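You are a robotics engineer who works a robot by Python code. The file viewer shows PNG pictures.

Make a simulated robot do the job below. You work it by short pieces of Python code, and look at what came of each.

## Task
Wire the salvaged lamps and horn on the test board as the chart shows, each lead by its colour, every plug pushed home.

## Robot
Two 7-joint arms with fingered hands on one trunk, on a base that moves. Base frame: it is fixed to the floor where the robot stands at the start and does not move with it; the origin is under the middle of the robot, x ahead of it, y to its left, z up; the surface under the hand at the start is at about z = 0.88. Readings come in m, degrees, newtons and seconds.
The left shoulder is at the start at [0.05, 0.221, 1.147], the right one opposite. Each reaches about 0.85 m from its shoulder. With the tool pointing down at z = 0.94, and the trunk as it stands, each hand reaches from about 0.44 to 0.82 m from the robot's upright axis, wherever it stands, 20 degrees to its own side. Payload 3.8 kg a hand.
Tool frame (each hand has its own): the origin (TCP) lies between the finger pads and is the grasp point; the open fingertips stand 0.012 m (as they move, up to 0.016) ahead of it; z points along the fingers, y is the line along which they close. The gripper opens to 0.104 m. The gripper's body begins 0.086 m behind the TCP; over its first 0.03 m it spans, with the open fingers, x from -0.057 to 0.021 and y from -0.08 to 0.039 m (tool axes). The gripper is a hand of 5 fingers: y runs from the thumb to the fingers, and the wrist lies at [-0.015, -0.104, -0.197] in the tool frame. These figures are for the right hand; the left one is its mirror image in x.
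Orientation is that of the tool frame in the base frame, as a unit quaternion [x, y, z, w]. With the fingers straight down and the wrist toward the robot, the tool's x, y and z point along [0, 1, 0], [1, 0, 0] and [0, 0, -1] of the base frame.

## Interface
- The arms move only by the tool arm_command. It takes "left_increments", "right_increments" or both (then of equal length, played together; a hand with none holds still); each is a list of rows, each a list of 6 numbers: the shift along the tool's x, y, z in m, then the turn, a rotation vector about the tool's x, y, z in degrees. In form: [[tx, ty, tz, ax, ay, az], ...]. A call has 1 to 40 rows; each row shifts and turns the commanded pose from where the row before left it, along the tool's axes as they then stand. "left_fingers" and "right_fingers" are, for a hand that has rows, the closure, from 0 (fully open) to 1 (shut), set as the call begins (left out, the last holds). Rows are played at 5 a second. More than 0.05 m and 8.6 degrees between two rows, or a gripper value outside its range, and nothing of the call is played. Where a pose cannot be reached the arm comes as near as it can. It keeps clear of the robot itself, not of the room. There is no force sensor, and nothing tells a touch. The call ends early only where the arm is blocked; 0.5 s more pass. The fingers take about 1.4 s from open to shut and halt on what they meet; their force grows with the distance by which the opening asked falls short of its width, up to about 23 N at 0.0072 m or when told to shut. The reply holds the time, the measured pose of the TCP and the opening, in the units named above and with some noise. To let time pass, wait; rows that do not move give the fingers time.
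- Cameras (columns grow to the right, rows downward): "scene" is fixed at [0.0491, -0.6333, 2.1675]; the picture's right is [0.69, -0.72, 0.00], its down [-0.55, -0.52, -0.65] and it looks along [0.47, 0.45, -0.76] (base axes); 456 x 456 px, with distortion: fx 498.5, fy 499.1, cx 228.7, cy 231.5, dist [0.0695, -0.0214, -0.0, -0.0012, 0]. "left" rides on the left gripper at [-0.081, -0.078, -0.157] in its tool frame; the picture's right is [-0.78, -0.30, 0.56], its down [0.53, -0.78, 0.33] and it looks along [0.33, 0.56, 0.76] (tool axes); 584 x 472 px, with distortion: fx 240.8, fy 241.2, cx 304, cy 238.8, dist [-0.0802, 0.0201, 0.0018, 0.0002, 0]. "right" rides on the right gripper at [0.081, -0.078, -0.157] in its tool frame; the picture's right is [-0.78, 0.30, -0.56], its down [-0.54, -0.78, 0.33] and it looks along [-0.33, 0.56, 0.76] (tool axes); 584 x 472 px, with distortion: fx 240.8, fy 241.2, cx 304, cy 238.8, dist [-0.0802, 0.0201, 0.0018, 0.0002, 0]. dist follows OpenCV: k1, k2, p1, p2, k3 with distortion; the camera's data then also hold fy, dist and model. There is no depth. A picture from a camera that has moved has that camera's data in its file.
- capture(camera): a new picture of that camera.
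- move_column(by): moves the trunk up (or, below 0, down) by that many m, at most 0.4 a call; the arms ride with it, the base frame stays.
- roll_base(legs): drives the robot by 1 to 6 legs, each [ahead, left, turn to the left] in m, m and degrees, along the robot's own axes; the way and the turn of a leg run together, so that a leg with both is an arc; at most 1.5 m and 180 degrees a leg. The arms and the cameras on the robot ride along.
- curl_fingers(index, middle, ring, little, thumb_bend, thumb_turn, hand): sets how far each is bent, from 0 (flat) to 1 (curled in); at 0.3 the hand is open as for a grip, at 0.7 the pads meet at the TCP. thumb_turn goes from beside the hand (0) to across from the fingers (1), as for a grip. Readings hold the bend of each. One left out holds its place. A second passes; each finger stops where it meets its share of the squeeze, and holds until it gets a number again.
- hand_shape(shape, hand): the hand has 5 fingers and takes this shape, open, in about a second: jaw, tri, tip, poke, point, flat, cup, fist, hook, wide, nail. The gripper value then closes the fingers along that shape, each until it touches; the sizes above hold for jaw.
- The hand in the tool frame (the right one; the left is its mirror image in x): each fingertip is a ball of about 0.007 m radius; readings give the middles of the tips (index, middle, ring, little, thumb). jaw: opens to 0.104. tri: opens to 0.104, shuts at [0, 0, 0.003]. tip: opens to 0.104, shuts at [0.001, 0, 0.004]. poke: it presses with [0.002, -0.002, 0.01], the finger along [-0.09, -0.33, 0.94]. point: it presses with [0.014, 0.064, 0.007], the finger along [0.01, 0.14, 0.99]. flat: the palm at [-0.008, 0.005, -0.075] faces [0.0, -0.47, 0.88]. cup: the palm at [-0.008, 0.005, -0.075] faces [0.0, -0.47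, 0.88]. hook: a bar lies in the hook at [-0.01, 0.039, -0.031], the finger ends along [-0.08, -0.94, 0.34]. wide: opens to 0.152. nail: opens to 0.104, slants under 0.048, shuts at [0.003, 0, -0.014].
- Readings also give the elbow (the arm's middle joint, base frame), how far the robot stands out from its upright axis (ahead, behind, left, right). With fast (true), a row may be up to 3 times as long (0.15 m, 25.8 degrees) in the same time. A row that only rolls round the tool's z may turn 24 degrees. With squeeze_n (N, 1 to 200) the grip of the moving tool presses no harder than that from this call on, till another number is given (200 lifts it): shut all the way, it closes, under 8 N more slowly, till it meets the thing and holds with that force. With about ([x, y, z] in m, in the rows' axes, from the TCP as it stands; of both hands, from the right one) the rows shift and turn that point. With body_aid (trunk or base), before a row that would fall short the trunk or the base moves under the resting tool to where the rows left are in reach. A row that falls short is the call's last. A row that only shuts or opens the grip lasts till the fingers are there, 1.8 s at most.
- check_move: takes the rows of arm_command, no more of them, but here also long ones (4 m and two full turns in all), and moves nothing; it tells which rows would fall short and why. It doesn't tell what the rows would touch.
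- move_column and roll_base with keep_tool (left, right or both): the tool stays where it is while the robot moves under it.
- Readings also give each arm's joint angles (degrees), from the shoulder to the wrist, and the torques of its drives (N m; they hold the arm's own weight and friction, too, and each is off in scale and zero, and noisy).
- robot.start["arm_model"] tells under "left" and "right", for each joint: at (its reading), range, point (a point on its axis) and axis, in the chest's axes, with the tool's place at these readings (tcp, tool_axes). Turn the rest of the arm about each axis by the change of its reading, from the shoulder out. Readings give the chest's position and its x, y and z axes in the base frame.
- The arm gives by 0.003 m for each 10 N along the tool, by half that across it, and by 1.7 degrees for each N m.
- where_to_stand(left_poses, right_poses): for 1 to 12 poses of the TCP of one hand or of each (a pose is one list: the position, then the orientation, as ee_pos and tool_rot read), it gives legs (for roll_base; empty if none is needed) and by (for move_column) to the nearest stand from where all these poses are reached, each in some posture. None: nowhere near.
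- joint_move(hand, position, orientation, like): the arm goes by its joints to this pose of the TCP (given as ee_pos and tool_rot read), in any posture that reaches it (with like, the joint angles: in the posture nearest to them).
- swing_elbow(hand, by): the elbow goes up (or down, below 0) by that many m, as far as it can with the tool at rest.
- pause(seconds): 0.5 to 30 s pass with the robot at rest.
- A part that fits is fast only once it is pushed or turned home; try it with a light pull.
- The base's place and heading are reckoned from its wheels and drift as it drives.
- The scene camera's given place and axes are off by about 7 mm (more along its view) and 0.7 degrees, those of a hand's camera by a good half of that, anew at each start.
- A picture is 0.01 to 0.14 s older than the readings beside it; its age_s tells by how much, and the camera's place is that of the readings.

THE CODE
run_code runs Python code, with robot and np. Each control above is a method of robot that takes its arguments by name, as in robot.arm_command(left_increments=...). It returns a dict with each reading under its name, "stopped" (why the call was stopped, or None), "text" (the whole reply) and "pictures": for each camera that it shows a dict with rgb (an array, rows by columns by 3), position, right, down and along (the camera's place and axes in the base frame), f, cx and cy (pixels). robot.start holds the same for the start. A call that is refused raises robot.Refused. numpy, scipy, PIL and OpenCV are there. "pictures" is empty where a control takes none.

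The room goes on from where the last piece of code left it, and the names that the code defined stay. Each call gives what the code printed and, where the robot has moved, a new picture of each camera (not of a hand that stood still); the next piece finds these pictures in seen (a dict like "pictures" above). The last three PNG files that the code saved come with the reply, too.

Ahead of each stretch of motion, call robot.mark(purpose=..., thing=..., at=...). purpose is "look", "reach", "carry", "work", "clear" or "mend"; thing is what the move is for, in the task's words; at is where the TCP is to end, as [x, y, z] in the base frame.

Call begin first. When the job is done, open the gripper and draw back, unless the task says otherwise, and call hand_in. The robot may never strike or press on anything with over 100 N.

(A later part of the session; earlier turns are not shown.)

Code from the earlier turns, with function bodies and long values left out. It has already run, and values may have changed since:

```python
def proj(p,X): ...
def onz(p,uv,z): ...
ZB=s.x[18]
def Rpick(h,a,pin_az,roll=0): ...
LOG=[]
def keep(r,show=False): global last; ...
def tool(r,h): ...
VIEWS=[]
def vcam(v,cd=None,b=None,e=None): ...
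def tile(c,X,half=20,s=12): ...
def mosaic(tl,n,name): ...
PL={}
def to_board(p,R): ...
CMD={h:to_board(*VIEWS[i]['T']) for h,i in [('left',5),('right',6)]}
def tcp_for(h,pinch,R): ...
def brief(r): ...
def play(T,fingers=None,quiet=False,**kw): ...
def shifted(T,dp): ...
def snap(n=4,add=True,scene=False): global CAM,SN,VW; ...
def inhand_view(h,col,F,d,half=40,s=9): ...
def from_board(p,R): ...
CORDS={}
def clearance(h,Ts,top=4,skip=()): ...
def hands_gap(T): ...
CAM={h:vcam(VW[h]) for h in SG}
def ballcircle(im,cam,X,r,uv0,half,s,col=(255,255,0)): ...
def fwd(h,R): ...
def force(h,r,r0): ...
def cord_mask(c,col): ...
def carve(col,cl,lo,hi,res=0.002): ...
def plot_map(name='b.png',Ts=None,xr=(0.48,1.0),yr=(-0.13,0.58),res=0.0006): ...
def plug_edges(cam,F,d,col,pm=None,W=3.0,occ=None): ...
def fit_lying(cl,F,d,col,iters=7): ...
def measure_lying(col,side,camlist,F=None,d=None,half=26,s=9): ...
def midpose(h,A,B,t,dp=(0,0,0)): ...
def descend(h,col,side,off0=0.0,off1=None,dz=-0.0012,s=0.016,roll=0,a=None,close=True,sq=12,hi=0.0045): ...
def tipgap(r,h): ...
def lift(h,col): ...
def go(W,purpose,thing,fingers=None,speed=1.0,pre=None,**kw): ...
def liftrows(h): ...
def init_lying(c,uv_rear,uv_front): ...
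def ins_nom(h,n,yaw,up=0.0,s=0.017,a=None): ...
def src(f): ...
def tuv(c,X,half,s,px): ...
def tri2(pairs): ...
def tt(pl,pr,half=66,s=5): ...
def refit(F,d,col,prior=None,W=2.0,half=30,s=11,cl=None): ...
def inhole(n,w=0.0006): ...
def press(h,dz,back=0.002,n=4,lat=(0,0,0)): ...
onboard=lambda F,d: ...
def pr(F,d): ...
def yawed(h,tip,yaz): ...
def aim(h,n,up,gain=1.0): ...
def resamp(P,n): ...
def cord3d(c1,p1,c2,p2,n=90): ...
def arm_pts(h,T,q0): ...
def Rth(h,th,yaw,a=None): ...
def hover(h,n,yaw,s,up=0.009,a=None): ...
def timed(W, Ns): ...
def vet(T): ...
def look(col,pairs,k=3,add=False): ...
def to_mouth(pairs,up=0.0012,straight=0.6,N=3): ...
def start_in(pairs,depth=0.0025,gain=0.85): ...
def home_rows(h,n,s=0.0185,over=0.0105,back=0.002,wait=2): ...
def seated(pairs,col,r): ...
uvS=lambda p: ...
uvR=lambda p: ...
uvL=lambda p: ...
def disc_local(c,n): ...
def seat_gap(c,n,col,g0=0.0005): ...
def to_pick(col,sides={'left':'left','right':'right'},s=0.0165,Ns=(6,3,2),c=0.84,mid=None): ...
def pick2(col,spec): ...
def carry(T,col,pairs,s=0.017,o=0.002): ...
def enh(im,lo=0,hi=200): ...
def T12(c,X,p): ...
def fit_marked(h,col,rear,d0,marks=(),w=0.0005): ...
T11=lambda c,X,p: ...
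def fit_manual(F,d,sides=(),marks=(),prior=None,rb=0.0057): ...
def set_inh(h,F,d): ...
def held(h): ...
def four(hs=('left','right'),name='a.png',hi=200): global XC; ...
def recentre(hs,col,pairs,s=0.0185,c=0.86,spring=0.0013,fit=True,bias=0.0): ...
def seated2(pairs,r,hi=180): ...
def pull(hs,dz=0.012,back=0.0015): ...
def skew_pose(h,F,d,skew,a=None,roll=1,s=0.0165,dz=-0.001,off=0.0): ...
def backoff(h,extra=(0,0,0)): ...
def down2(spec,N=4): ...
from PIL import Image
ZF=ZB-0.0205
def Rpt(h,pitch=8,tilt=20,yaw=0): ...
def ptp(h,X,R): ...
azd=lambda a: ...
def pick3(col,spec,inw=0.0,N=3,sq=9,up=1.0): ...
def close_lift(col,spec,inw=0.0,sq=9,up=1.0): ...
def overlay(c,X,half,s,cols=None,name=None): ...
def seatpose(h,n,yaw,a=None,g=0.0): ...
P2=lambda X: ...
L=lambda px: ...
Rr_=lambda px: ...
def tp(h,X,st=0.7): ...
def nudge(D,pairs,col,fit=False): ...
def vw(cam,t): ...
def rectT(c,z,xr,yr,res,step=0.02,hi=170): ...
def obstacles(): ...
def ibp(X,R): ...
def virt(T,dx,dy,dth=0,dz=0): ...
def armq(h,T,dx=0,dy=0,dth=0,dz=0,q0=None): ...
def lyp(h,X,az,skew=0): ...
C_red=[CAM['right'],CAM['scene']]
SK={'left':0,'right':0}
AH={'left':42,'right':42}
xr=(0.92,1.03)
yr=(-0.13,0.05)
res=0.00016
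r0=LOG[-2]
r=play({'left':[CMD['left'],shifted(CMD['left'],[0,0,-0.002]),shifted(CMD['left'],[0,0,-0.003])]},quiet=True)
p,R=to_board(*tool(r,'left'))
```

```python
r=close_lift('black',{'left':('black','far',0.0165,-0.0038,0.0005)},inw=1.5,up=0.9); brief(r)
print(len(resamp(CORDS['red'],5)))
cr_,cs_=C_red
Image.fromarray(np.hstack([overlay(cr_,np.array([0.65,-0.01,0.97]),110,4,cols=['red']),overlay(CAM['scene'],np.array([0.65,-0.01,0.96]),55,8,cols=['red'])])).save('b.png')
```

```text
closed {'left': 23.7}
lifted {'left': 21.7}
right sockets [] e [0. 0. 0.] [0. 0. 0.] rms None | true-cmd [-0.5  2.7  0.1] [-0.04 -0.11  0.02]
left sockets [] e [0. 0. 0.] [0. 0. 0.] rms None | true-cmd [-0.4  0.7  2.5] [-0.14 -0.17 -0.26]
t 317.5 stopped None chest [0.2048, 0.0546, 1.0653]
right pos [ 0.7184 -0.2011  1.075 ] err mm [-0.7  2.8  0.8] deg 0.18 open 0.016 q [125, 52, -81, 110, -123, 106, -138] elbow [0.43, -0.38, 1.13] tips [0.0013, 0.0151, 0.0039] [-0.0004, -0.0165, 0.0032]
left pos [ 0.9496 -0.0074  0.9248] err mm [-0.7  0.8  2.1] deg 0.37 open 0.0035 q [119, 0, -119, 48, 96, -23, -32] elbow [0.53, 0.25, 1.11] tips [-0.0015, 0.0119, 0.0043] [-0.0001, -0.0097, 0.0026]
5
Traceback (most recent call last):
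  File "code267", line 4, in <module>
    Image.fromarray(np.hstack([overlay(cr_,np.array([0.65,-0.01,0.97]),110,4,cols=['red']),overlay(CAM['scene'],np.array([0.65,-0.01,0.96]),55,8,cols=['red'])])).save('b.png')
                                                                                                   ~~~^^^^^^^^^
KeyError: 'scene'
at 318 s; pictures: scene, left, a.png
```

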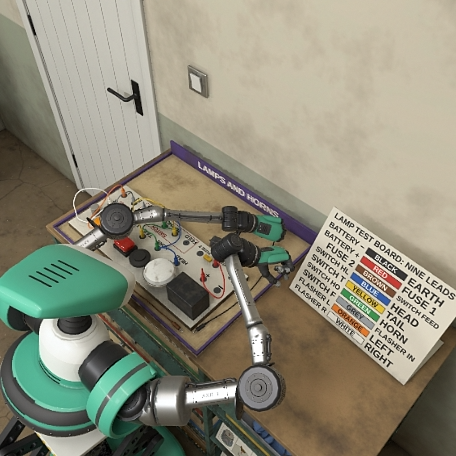

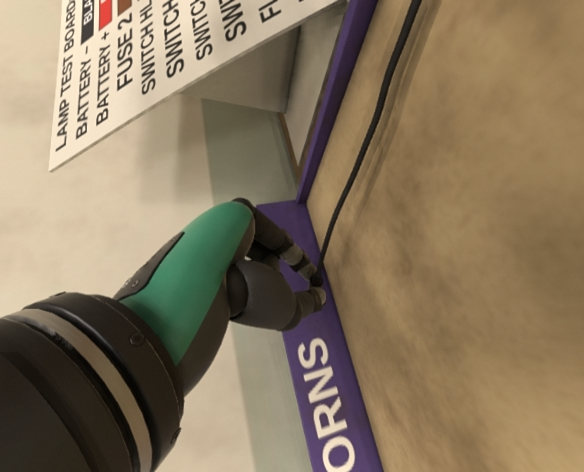

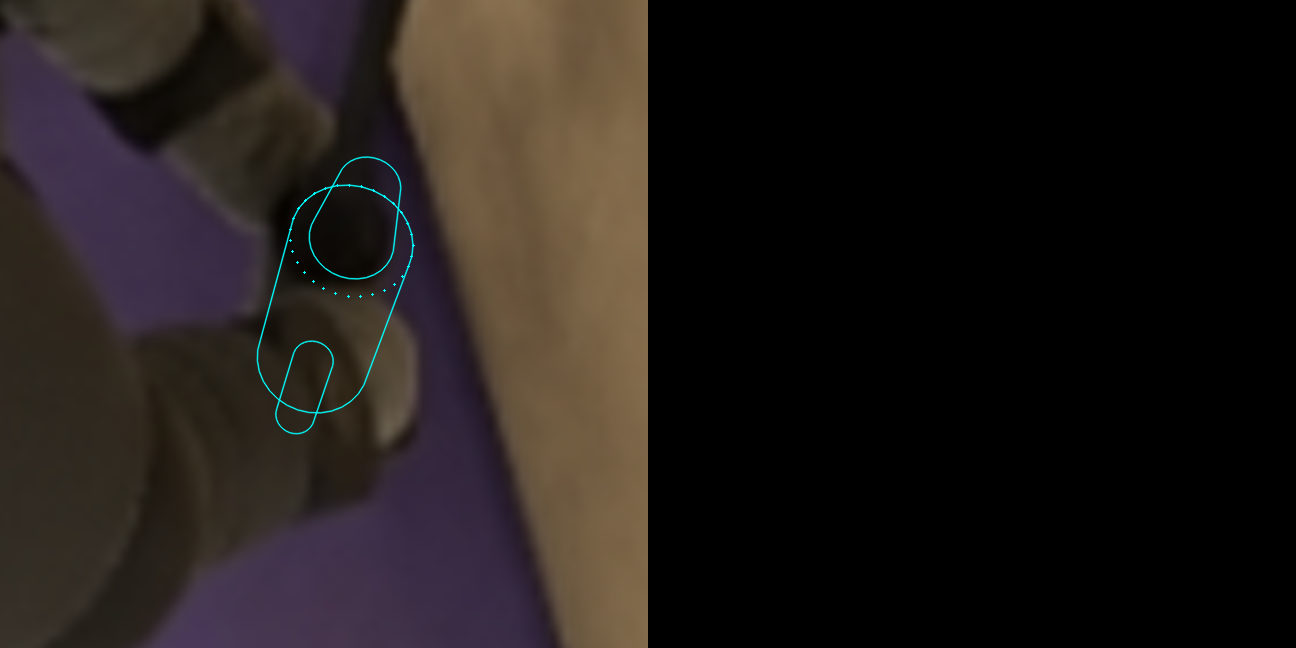

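```python
def lcarry(X,az,z): return tcp_for('left',[X[0],X[1],z],Rpick('left',AH['left'],az,1))
Wp=[lcarry([0.955,0.07],32,0.932),lcarry([0.952,0.19],50,0.935),lcarry([0.945,0.32],63,0.935)]
T=timed({'left':Wp},[4,4,5])
q0=np.radians(LOG[-1]['left_joint angles'])
for t in T['left'][::3]:
    Pq,q0=arm_pts('left',t,q0); print(Pq[3].round(2),np.degrees(q0).round())
if vet(T):
    robot.mark(purpose='carry',thing='black lead out onto the tray',at=[float(v) for v in from_board(*Wp[-1])[0]])
    r=play(T); print(tipgap(r,'left')); snap(add=False,scene=True)
    Image.fromarray(tile(CAM['scene'],np.array([0.76,0.12,0.92]),85,7)).save('a.png')
```

```text
[0.53 0.25 1.11] [ 118.    0. -119.   49.   95.  -23.  -32.]
[0.52 0.26 1.15] [ 126.    1. -131.   55.   84.  -25.   -3.]
[0.51 0.28 1.17] [ 132.    5. -138.   63.   77.  -30.   15.]
[0.5  0.31 1.19] [ 135.   11. -143.   67.   74.  -34.   24.]
[0.49 0.35 1.19] [ 137.   18. -147.   69.   72.  -35.   26.]
left max step 0.034 4.5 [(25, 'cord red', 'camera', 1), (27, 'tray', 'thumb', 0), (29, 'plug FUSE1', 'camera', 1), (33, 'wall', 'index', 6)]
hands (0.138, 2, 'wrist', 'camera')
in reach
t 320.6 stopped None chest [0.2052, 0.055, 1.0615]
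right pos [ 0.7184 -0.2012  1.0749] err mm [-0.7  2.7  0.7] deg 0.16 open 0.016 q [125, 52, -81, 110, -123, 106, -138] elbow [0.43, -0.38, 1.13] tips [0.0013, 0.0151, 0.0039] [-0.0004, -0.0165, 0.0032]
left pos [0.9454 0.3162 0.9394] err mm [0.4 0.4 1. ] deg 0.3 open 0.0042 q [127, 28, -123, 69, 58, -49, 18] elbow [0.5, 0.39, 1.14] tips [-0.0007, 0.0121, 0.0052] [-0.0006, -0.0103, 0.0042]
22.4
right sockets [] e [0. 0. 0.] [0. 0. 0.] rms None | true-cmd [-0.4  2.8 -0. ] [-0.03 -0.11 -0.01]
left sockets [] e [0. 0. 0.] [0. 0. 0.] rms None | true-cmd [0.2 0.5 1.1] [ 0.05  0.09 -0.28]
at 321 s; pictures: scene, left, a.png
```

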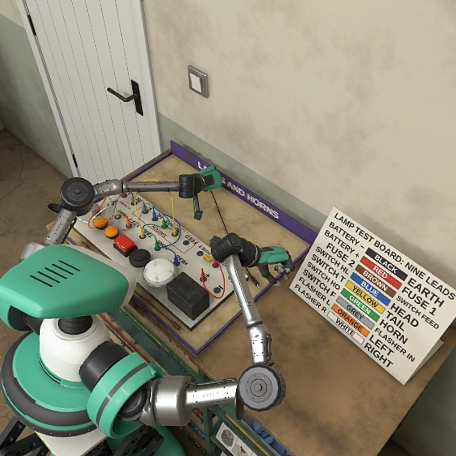

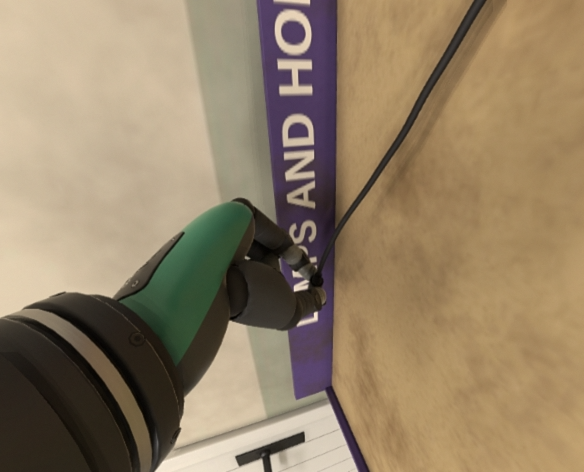

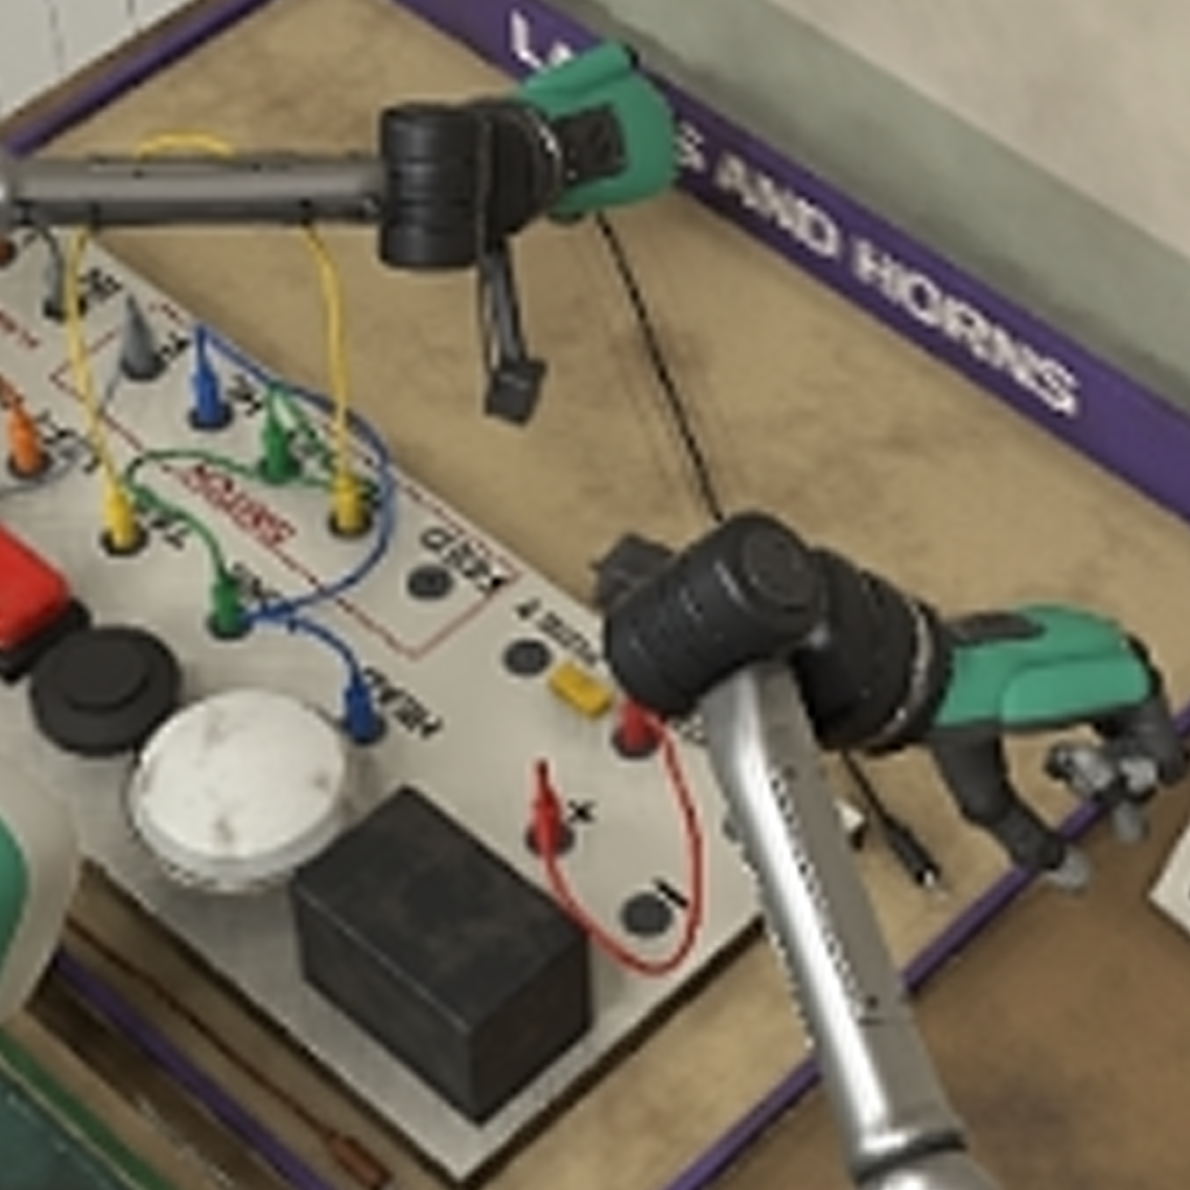

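```python
xr=(0.70,1.0); yr=(-0.14,0.34); res=0.0004
Image.fromarray(rectT(CAM['scene'],ZF+0.004,xr,yr,res,0.02)).save('b.png')
PL['black','near']=(np.array([0.757,-0.09,ZB-0.015]),azd(-115))
tl=measure_lying('black','near',[CAM['scene']],half=20,s=12); mosaic([enh(x,hi=180) for x in tl],1,'a.png')
Fn,dn=PL['black','near']
for s_ in (0,0.04,0.08,0.11,0.14):
    X=Fn[:2]+azd(68)[:2]*s_
    for sk_ in (0,12):
        Gq=skew_pose('right',np.r_[X,ZB-0.015],azd(-112),sk_,dz=-0.004); print(s_,X.round(3),sk_,clearance('right',Gq,3,skip=('tray',)),armq('right',Gq))
```

```text
black near [ 0.76   -0.0877  0.8971] az -105.6 moved [ 3.   2.3 -0. ] [40] [0.47 0.68 0.15 1.54 0.46] 0.12
0 [ 0.76  -0.088] 0 [(-11, 'board', 'thumb'), (7, 'cord red', 'wrist'), (23, 'plug FUSE1', 'wrist')] ([112, 7, -105, 69, -126, 114, -121], 0.0, [0.54, -0.17, 1.09], 0.545)
0 [ 0.76  -0.088] 12 [(-8, 'board', 'thumb'), (-7, 'cord red', 'wrist'), (8, 'fuse', 'camera')] ([114, 13, -106, 82, -129, 109, -123], 0.0, [0.53, -0.2, 1.1], 0.509)
0.04 [ 0.775 -0.051] 0 [(4, 'board', 'thumb'), (28, 'cord red', 'wrist'), (33, 'plug FUSE1', 'wrist')] ([111, -3, -105, 56, -127, 112, -124], 0.0, [0.53, -0.12, 1.08], 0.576)
0.04 [ 0.775 -0.051] 12 [(-2, 'board', 'thumb'), (9, 'cord red', 'wrist'), (20, 'plug FUSE1', 'wrist')] ([113, 4, -105, 71, -129, 107, -126], 0.0, [0.53, -0.16, 1.09], 0.54)
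0.08 [ 0.79  -0.014] 0 [(19, 'board', 'thumb'), (27, 'cord yellow', 'wrist'), (44, 'cord blue', 'camera')] ([108, -15, -106, 35, -128, 108, -131], 0.0, [0.52, -0.06, 1.07], 0.609)
0.08 [ 0.79  -0.014] 12 [(12, 'board', 'camera'), (16, 'cord blue', 'camera'), (19, 'cord yellow', 'wrist')] ([112, -5, -105, 57, -129, 105, -129], 0.0, [0.53, -0.11, 1.08], 0.573)
0.11 [0.801 0.014] 0 [(20, 'cord yellow', 'wrist'), (30, 'board', 'thumb'), (41, 'cord blue', 'camera')] ([103, -23, -90, 22, -148, 106, -138], np.float64(11.3), [0.5, -0.03, 1.05], 0.62)
0.11 [0.801 0.014] 12 [(1, 'cord yellow', 'wrist'), (7, 'cord blue', 'camera'), (12, 'board', 'camera')] ([110, -14, -106, 43, -129, 102, -134], 0.0, [0.52, -0.07, 1.07], 0.598)
0.14 [0.812 0.042] 0 [(24, 'cord yellow', 'wrist'), (39, 'cord blue', 'wrist'), (41, 'board', 'thumb')] ([109, -16, -108, 31, -126, 108, -131], np.float64(124.2), [0.52, -0.06, 1.07], 0.614)
0.14 [0.812 0.042] 12 [(-6, 'cord yellow', 'wrist'), (10, 'cord blue', 'camera'), (15, 'board', 'camera')] ([102, -23, -90, 27, -149, 101, -142], np.float64(5.6), [0.5, -0.03, 1.05], 0.617)
at 321 s; pictures: b.png, a.png
```

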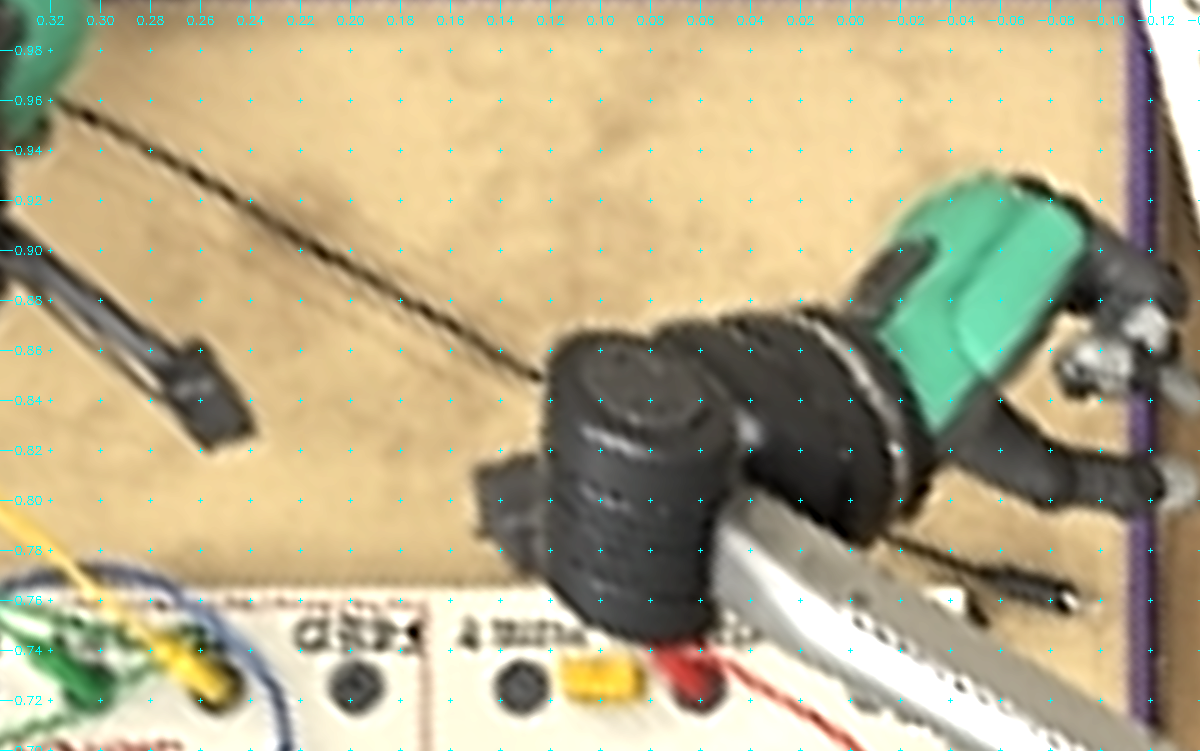

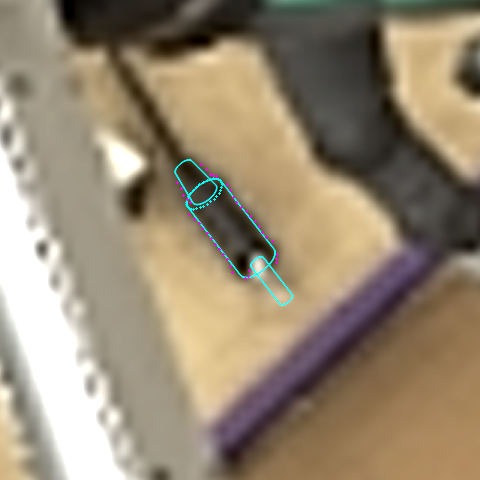

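```python
PL['black','near']=(np.array([0.785,-0.021,ZB-0.015]),azd(-110)); SK['right']=7
G=skew_pose('right',*PL['black','near'],SK['right'],dz=-0.001)
W={'left':[lcarry([0.947,0.35],65,0.935),lcarry([0.948,0.392],68,0.935),lcarry([0.948,0.393],68,0.935)],
   'right':[(np.array([0.75,-0.12,1.065]),midpose('right',CMD['right'],G,0.5)[1]),shifted(G,[0,-0.015,0.10]),shifted(G,[0,0,0.05])]}
T=timed(W,[3,4,2])
if vet(T):
    robot.mark(purpose='reach',thing='second black plug',at=[float(v) for v in from_board(*G)[0]])
    r=play(T,{'right':0.85}); print(tipgap(r,'left')); snap(scene=True)
    tl=measure_lying('black','near',[CAM['right']],half=45,s=8); mosaic([enh(x,hi=150) for x in tl],1,'a.png')
```

```text
left max step 0.014 0.8 [(28, 'wall', 'index', 5), (37, 'tray', 'thumb', 0), (45, 'cord blue', 'camera', 2), (59, 'room', 'ring', 5)]
right max step 0.037 3.8 [(30, 'cord yellow', 'wrist', 7), (37, 'board', 'thumb', 7), (46, 'cord red', 'thumb', 7), (47, 'cord blue', 'camera', 7)]
hands (0.045, 9, 'camera', 'camera')
in reach
t 323.4 stopped None chest [0.2047, 0.0555, 1.0655]
right pos [ 0.7936 -0.0008  0.9494] err mm [ 0.2  1.6 -0.3] deg 0.26 open 0.016 q [116, -4, -102, 57, -128, 110, -132] elbow [0.53, -0.12, 1.1] tips [0.0013, 0.0151, 0.0039] [-0.0004, -0.0165, 0.0032]
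left pos [0.9491 0.388  0.9413] err mm [ 0.7 -0.8  2.9] deg 0.28 open 0.0042 q [126, 32, -124, 64, 60, -47, 15] elbow [0.49, 0.41, 1.14] tips [-0.0007, 0.0121, 0.0052] [-0.0006, -0.0103, 0.0042]
22.4
right sockets ['FUSE1', 'EARTH'] e [0.4 0.4 0.6] [-0.01  0.01  0.17] rms 0.03 | true-cmd [ 0.5  2.6 -0.2] [ 0.06 -0.21  0.13]
left sockets [] e [0. 0. 0.] [0. 0. 0.] rms None | true-cmd [ 0.5 -0.7  2.3] [-0.22  0.09  0.1 ]
black near [ 0.786  -0.0215  0.8971] az -110.4 moved [ 1.  -0.5 -0. ] [40] [0.15 0.43 0.15 0.6  0.24] 0.14
at 323 s; pictures: scene, right, left, a.png
```

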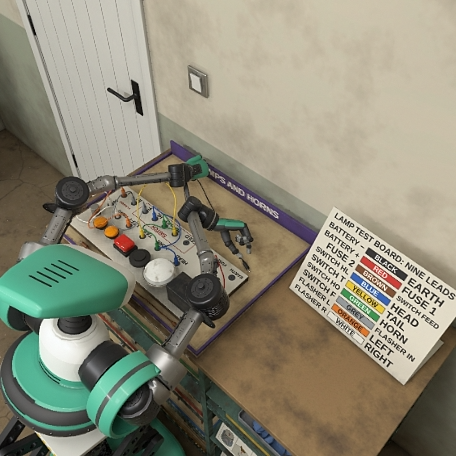

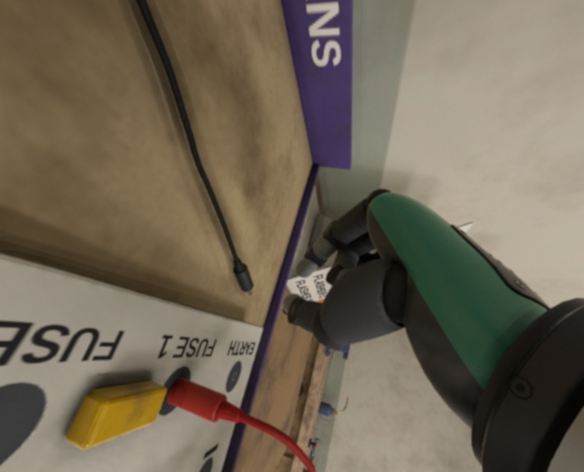

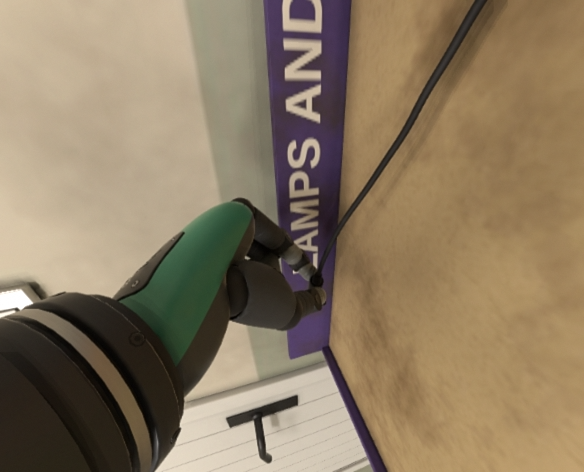

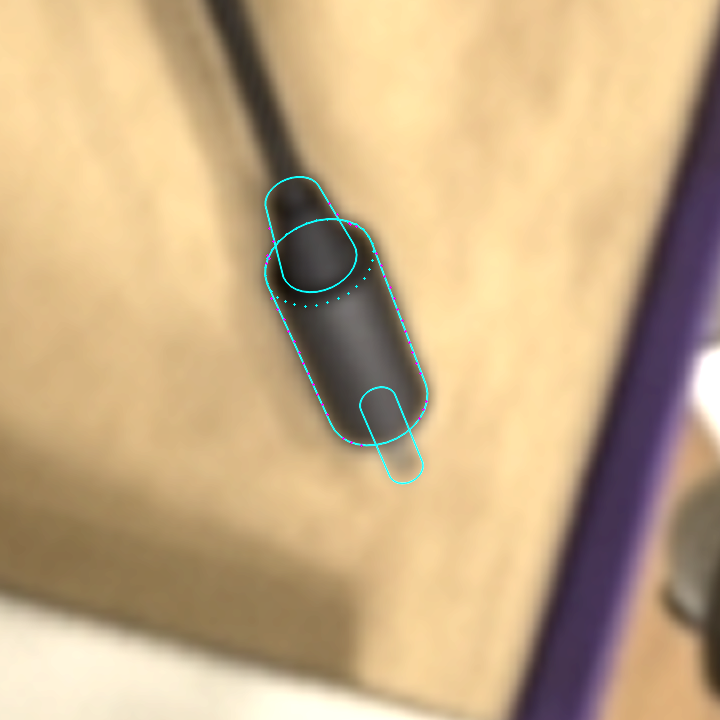

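```python
SK['right']=5
Gq=skew_pose('right',*PL['black','near'],5,dz=-0.0033); print(clearance('right',Gq,3,skip=('tray',)),armq('right',Gq))
r=pick3('black',{'right':('black','near',0.0165,-0.0035,0.0005)},inw=1.5,N=5)
if r: brief(r)
```

```text
[(11, 'board', 'thumb'), (25, 'cord yellow', 'wrist'), (29, 'cord blue', 'camera')] ([111, -6, -105, 53, -128, 108, -128], 0.0, [0.53, -0.11, 1.08], 0.581)
right down: err [-1.8 -1.7  2.8] tips [0.0003, 0.0163, 0.0042] [-0.0006, -0.0152, 0.0014] force [-2.1  1.2 -3.6] elbow [ 0.532 -0.109  1.07 ]
closed {'right': 21.2}
lifted {'right': 21.4}
right sockets ['EARTH'] e [-0.5 -0.2  1.1] [-0.01  0.03  0.  ] rms 0.01 | true-cmd [-0.1 -0.3  1.8] [-0.17  0.15  0.2 ]
left sockets [] e [0. 0. 0.] [0. 0. 0.] rms None | true-cmd [ 0.6 -0.7  2.5] [-0.1   0.1   0.02]
t 327.4 stopped None chest [0.2052, 0.0548, 1.0645]
right pos [0.7987 0.0049 0.9296] err mm [ 0.5 -0.4  0.4] deg 0.35 open 0.0013 q [112, -8, -100, 50, -132, 110, -133] elbow [0.53, -0.1, 1.09] tips [0.0012, 0.0109, 0.0048] [0.0001, -0.0104, 0.0027]
left pos [0.9492 0.3879 0.9415] err mm [ 0.8 -0.9  3.1] deg 0.12 open 0.0042 q [126, 32, -124, 64, 60, -47, 15] elbow [0.5, 0.41, 1.13] tips [-0.0007, 0.0121, 0.0052] [-0.0006, -0.0103, 0.0042]
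at 327 s; pictures: scene, right, a.png
```

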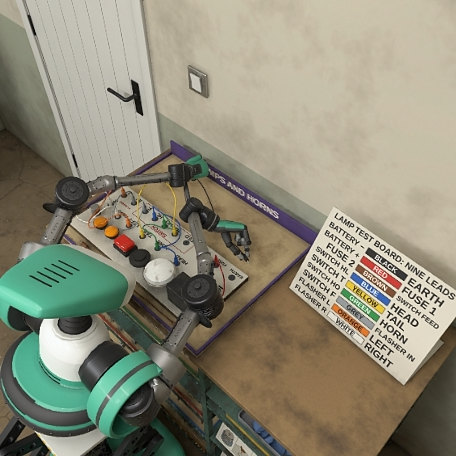

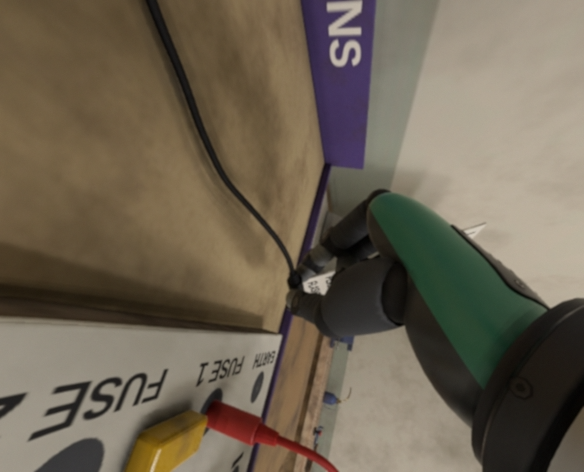

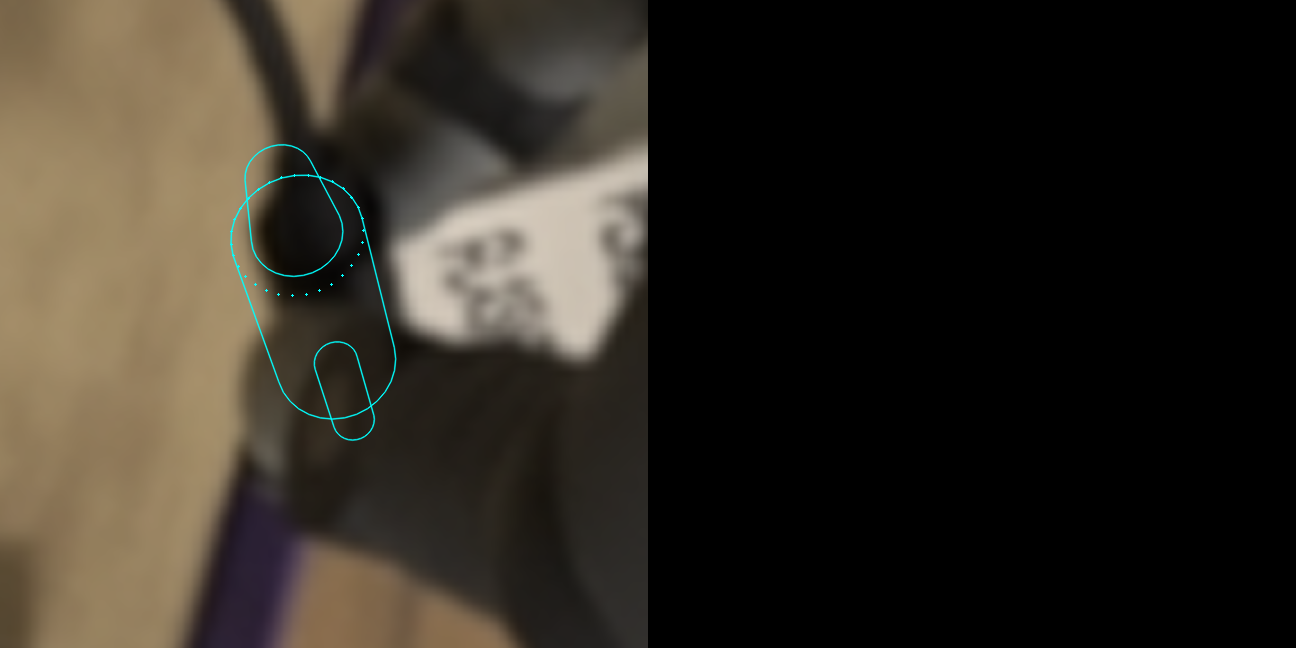

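```python
snap(add=False,scene=True)
vs=[v for v in VIEWS if 'rr' in v and v['cam']=='right' and abs(v['rr']['clock']-306.2)<0.2][0]; cr_=vcam(vs)
im1=overlay(cr_,np.array([0.65,-0.01,0.97]),120,4,cols=['red']); im2=overlay(C_red[1],np.array([0.65,-0.01,0.96]),60,8,cols=['red'])
Image.fromarray(np.hstack([im1,im2])).save('b.png')
sk=tuple('cord '+c for c in CORDS)+('board','tray','rimR','rimF')
for nl,nr in (('MINUS','EARTH'),('EARTH','MINUS')):
    for yl in (0,15,22,30,40):
        print('L',nl,yl,clearance('left',seatpose('left',nl,yl),3,skip=sk),armq('left',seatpose('left',nl,yl),q0=[100,40,-95,110,70,-50,80])[::2])
    for yr_ in (-20,-10,0,10,20,30):
        print('R',nr,yr_,clearance('right',seatpose('right',nr,yr_),2,skip=sk),armq('right',seatpose('right',nr,yr_),q0=[95,60,-75,115,-100,45,-115])[::2],[hands_gap({'left':[seatpose('left',nl,yl)],'right':[seatpose('right',nr,yr_)]})[0] for yl in (15,22,30)])
```

```text
right sockets ['EARTH'] e [-0.5 -0.2  1.1] [-0.01  0.03  0.  ] rms 0.01 | true-cmd [-0.1 -0.3  1.8] [-0.17  0.15  0.2 ]
left sockets [] e [0. 0. 0.] [0. 0. 0.] rms None | true-cmd [ 0.6 -0.7  2.5] [-0.1   0.1   0.02]
L MINUS 0 [(-10, 'plug PLUS', 'little'), (10, 'battery', 'wrist'), (25, 'headlamp', 'palm')] ([105, 42, -88, 125, 50, -54, 111], [0.48, 0.45, 1.06])
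L MINUS 15 [(2, 'plug PLUS', 'little'), (10, 'plug FUSE1', 'palm'), (24, 'battery', 'thumb')] ([104, 43, -87, 118, 69, -42, 83], [0.47, 0.45, 1.06])
L MINUS 22 [(2, 'plug FUSE1', 'palm'), (9, 'plug PLUS', 'ring'), (29, 'battery', 'thumb')] ([103, 43, -86, 114, 81, -40, 68], [0.48, 0.45, 1.05])
L MINUS 30 [(0, 'plug FUSE1', 'little'), (12, 'plug PLUS', 'thumb'), (33, 'fuse', 'palm')] ([102, 41, -86, 109, 95, -40, 49], [0.48, 0.45, 1.05])
L MINUS 40 [(7, 'plug FUSE1', 'palm'), (9, 'plug PLUS', 'thumb'), (38, 'fuse', 'palm')] ([100, 38, -83, 101, 109, -45, 29], [0.49, 0.43, 1.04])
R EARTH -20 [(41, 'battery', 'wrist'), (55, 'plug FUSE1', 'thumb')] ([95, 61, -78, 127, -132, 59, -70], [0.41, -0.41, 1.03]) [-0.0, -0.003, -0.006]
R EARTH -10 [(57, 'plug FUSE1', 'thumb'), (59, 'battery', 'wrist')] ([95, 63, -77, 123, -121, 50, -86], [0.4, -0.41, 1.04]) [0.004, 0.001, -0.002]
R EARTH 0 [(59, 'plug FUSE1', 'thumb'), (69, 'plug PLUS', 'thumb')] ([94, 63, -76, 118, -107, 44, -106], [0.4, -0.42, 1.03]) [0.009, 0.005, 0.002]
R EARTH 10 [(57, 'plug FUSE1', 'index'), (71, 'plug PLUS', 'thumb')] ([93, 62, -75, 112, -90, 43, -127], [0.41, -0.41, 1.03]) [0.012, 0.01, 0.007]
R EARTH 20 [(55, 'plug FUSE1', 'index'), (69, 'chart', 'palm')] ([92, 59, -73, 104, -76, 47, -147], [0.42, -0.4, 1.03]) [0.016, 0.013, 0.01]
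R EARTH 30 [(52, 'plug FUSE1', 'index'), (62, 'chart', 'palm')] ([92, 54, -71, 96, -66, 54, -163], [0.43, -0.39, 1.02]) [0.018, 0.016, 0.014]
L EARTH 0 [(-6, 'plug FUSE1', 'little'), (23, 'fuse', 'little'), (31, 'plug PLUS', 'thumb')] ([104, 38, -88, 111, 56, -48, 101], [0.49, 0.43, 1.06])
L EARTH 15 [(3, 'plug FUSE1', 'little'), (27, 'fuse', 'little'), (38, 'plug PLUS', 'thumb')] ([103, 38, -86, 103, 79, -40, 70], [0.49, 0.43, 1.05])
L EARTH 22 [(11, 'plug FUSE1', 'little'), (32, 'fuse', 'little'), (42, 'plug PLUS', 'thumb')] ([102, 37, -85, 98, 91, -40, 53], [0.49, 0.43, 1.05])
L EARTH 30 [(17, 'plug FUSE1', 'thumb'), (39, 'fuse', 'little'), (47, 'plug PLUS', 'thumb')] ([101, 34, -84, 92, 104, -43, 35], [0.5, 0.42, 1.05])
L EARTH 40 [(16, 'plug FUSE1', 'thumb'), (49, 'fuse', 'little'), (53, 'plug PLUS', 'thumb')] ([99, 30, -80, 83, 115, -51, 17], [0.51, 0.4, 1.03])
R MINUS -20 [(2, 'battery', 'thumb'), (46, 'plug PLUS', 'thumb')] ([94, 68, -77, 141, -134, 63, -64], [0.38, -0.43, 1.04]) [0.027, 0.028, 0.03]
R MINUS -10 [(8, 'battery', 'thumb'), (47, 'plug PLUS', 'thumb')] ([94, 71, -76, 137, -125, 52, -79], [0.36, -0.43, 1.04]) [0.023, 0.025, 0.026]
R MINUS 0 [(17, 'battery', 'thumb'), (49, 'plug PLUS', 'thumb')] ([93, 72, -76, 133, -111, 45, -97], [0.36, -0.44, 1.04]) [0.019, 0.021, 0.023]
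R MINUS 10 [(24, 'battery', 'thumb'), (47, 'plug PLUS', 'index')] ([92, 71, -74, 127, -95, 42, -119], [0.36, -0.43, 1.04]) [0.016, 0.018, 0.02]
R MINUS 20 [(30, 'battery', 'thumb'), (45, 'plug PLUS', 'index')] ([92, 68, -74, 120, -79, 44, -139], [0.38, -0.43, 1.03]) [0.012, 0.015, 0.017]
R MINUS 30 [(35, 'battery', 'thumb'), (43, 'plug PLUS', 'index')] ([91, 65, -72, 113, -67, 49, -156], [0.39, -0.42, 1.03]) [0.009, 0.011, 0.014]
at 327 s; pictures: b.png
```

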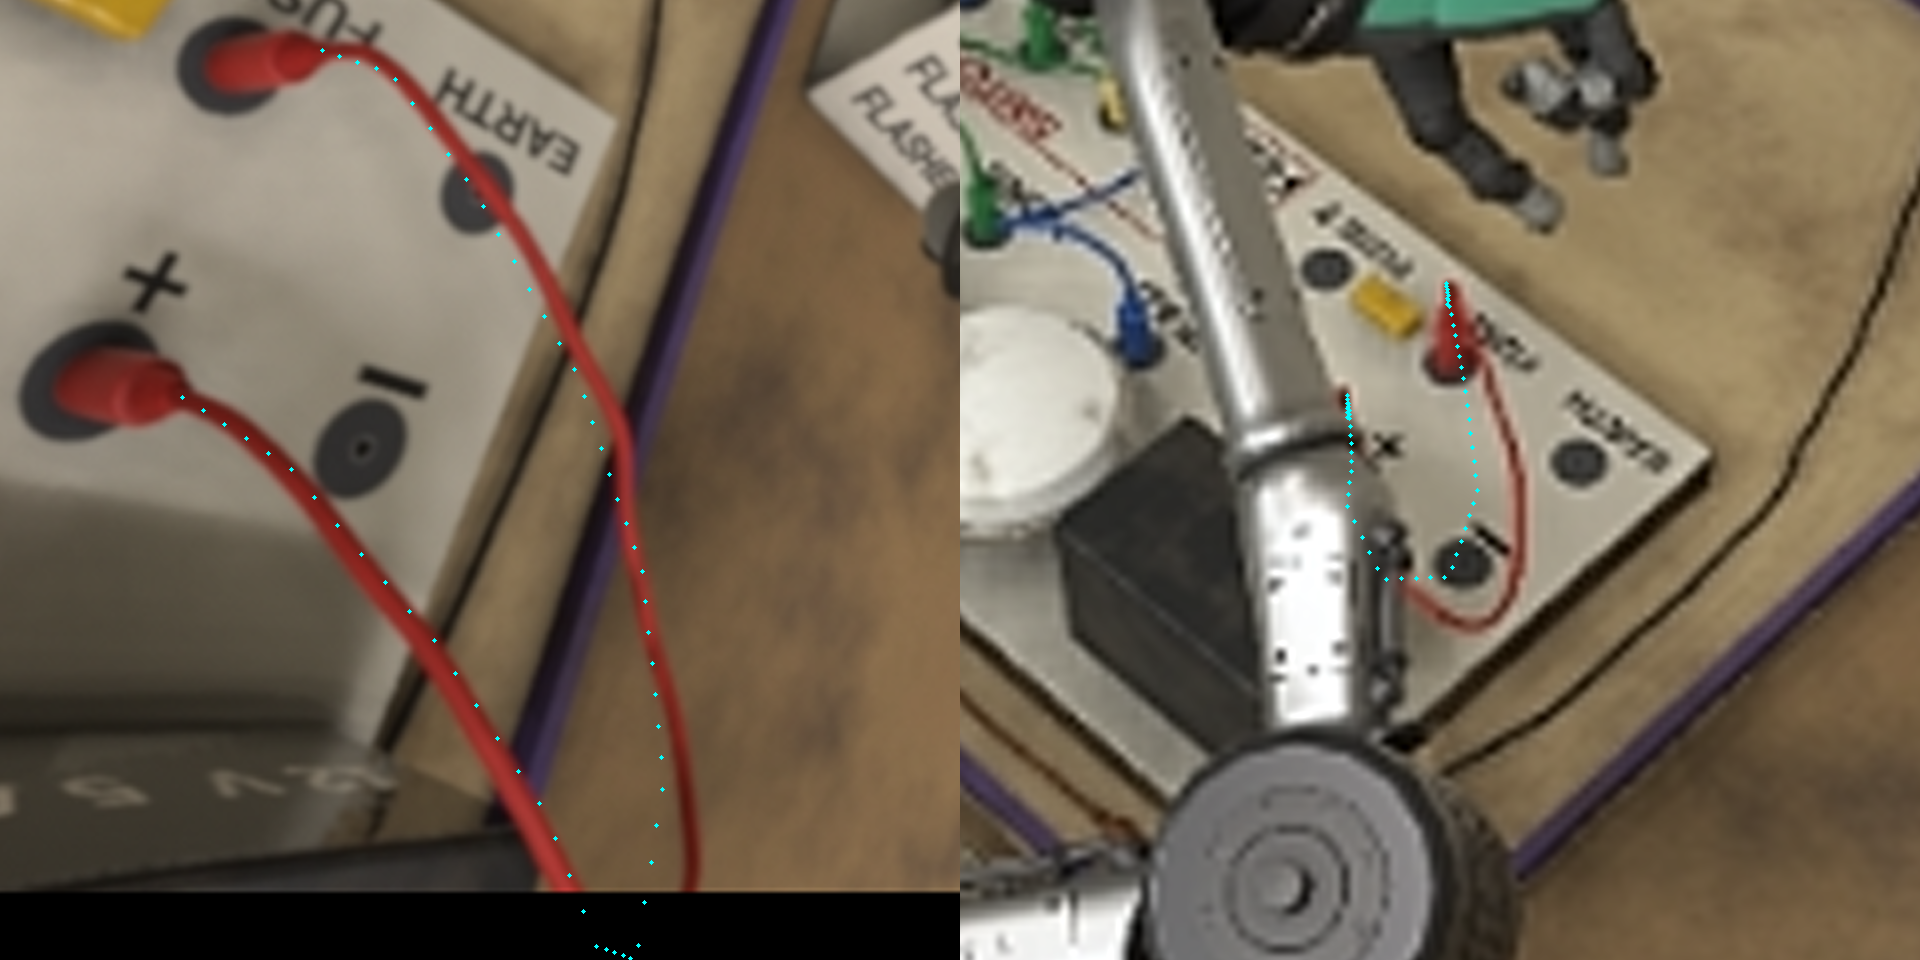

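```python
g=carve('red',[cr_,C_red[1]],[0.55,-0.14,0.925],[0.76,0.07,1.05],res=0.002); print(len(g))
for y0 in np.arange(-0.12,0.06,0.012):
    m=(g[:,1]>=y0)&(g[:,1]<y0+0.012)
    if m.any():
        a=g[m]; a=a[np.argsort(a[:,0])]; cuts=np.where(np.diff(a[:,0])>0.006)[0]
        print(round(y0,3),[x.mean(0).round(3).tolist() for x in np.split(a,cuts+1)])
```

```text
759
-0.036 [[0.667, -0.032, 0.98]]
-0.012 [[0.664, -0.003, 1.011]]
-0.0 [[0.676, 0.005, 1.001]]
0.012 [[0.688, 0.017, 0.994]]
0.024 [[0.698, 0.028, 0.987]]
0.036 [[0.717, 0.044, 0.941]]
0.048 [[0.717, 0.051, 0.936]]
at 327 s; pictures: none, as the robot has not moved
```

```python
cs_=C_red[1]; Xa=np.array([0.65,-0.01,0.97]); Xb=np.array([0.65,-0.01,0.96])
far_r=resamp(np.array([tuv(cr_,Xa,120,4,p) for p in [(320,52),(365,55),(430,120),(520,240),(575,335),(620,420),(632,500),(660,640),(688,780),(692,880),(680,940)]]),200)
for px in [(1490,370),(1510,425),(1521,480),(1518,545),(1505,595),(1480,624),(1450,625),(1420,605)]:
    uv=tuv(cs_,Xb,60,8,(px[0]-960,px[1])); zs=np.arange(0.92,1.04,0.001); X=np.array([onz(cs_,uv,z) for z in zs]); X=np.c_[X[:,:2],zs]
    D=np.linalg.norm(proj(cr_,X)[:,None]-far_r[None],axis=2).min(1); i=D.argmin(); print(px,X[i].round(3),D[i].round(1),zs[D<1.0].round(3)[[0,-1]] if (D<1).any() else None)
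```

```text
(1490, 370) [0.69  0.003 0.977] 0.4 [0.976 0.979]
(1510, 425) [ 0.678 -0.02   0.976] 0.1 [0.975 0.978]
(1521, 480) [ 0.662 -0.04   0.976] 0.4 [0.975 0.976]
(1518, 545) [ 0.642 -0.058  0.974] 0.2 [0.973 0.975]
(1505, 595) [ 0.621 -0.072  0.978] 0.2 [0.977 0.978]
(1480, 624) [ 0.602 -0.078  0.987] 0.3 [0.987 0.987]
(1450, 625) [ 0.59  -0.075  0.996] 0.4 [0.995 0.996]
(1420, 605) [ 0.585 -0.065  1.004] 0.6 [1.004 1.005]
at 327 s; pictures: none, as the robot has not moved
```

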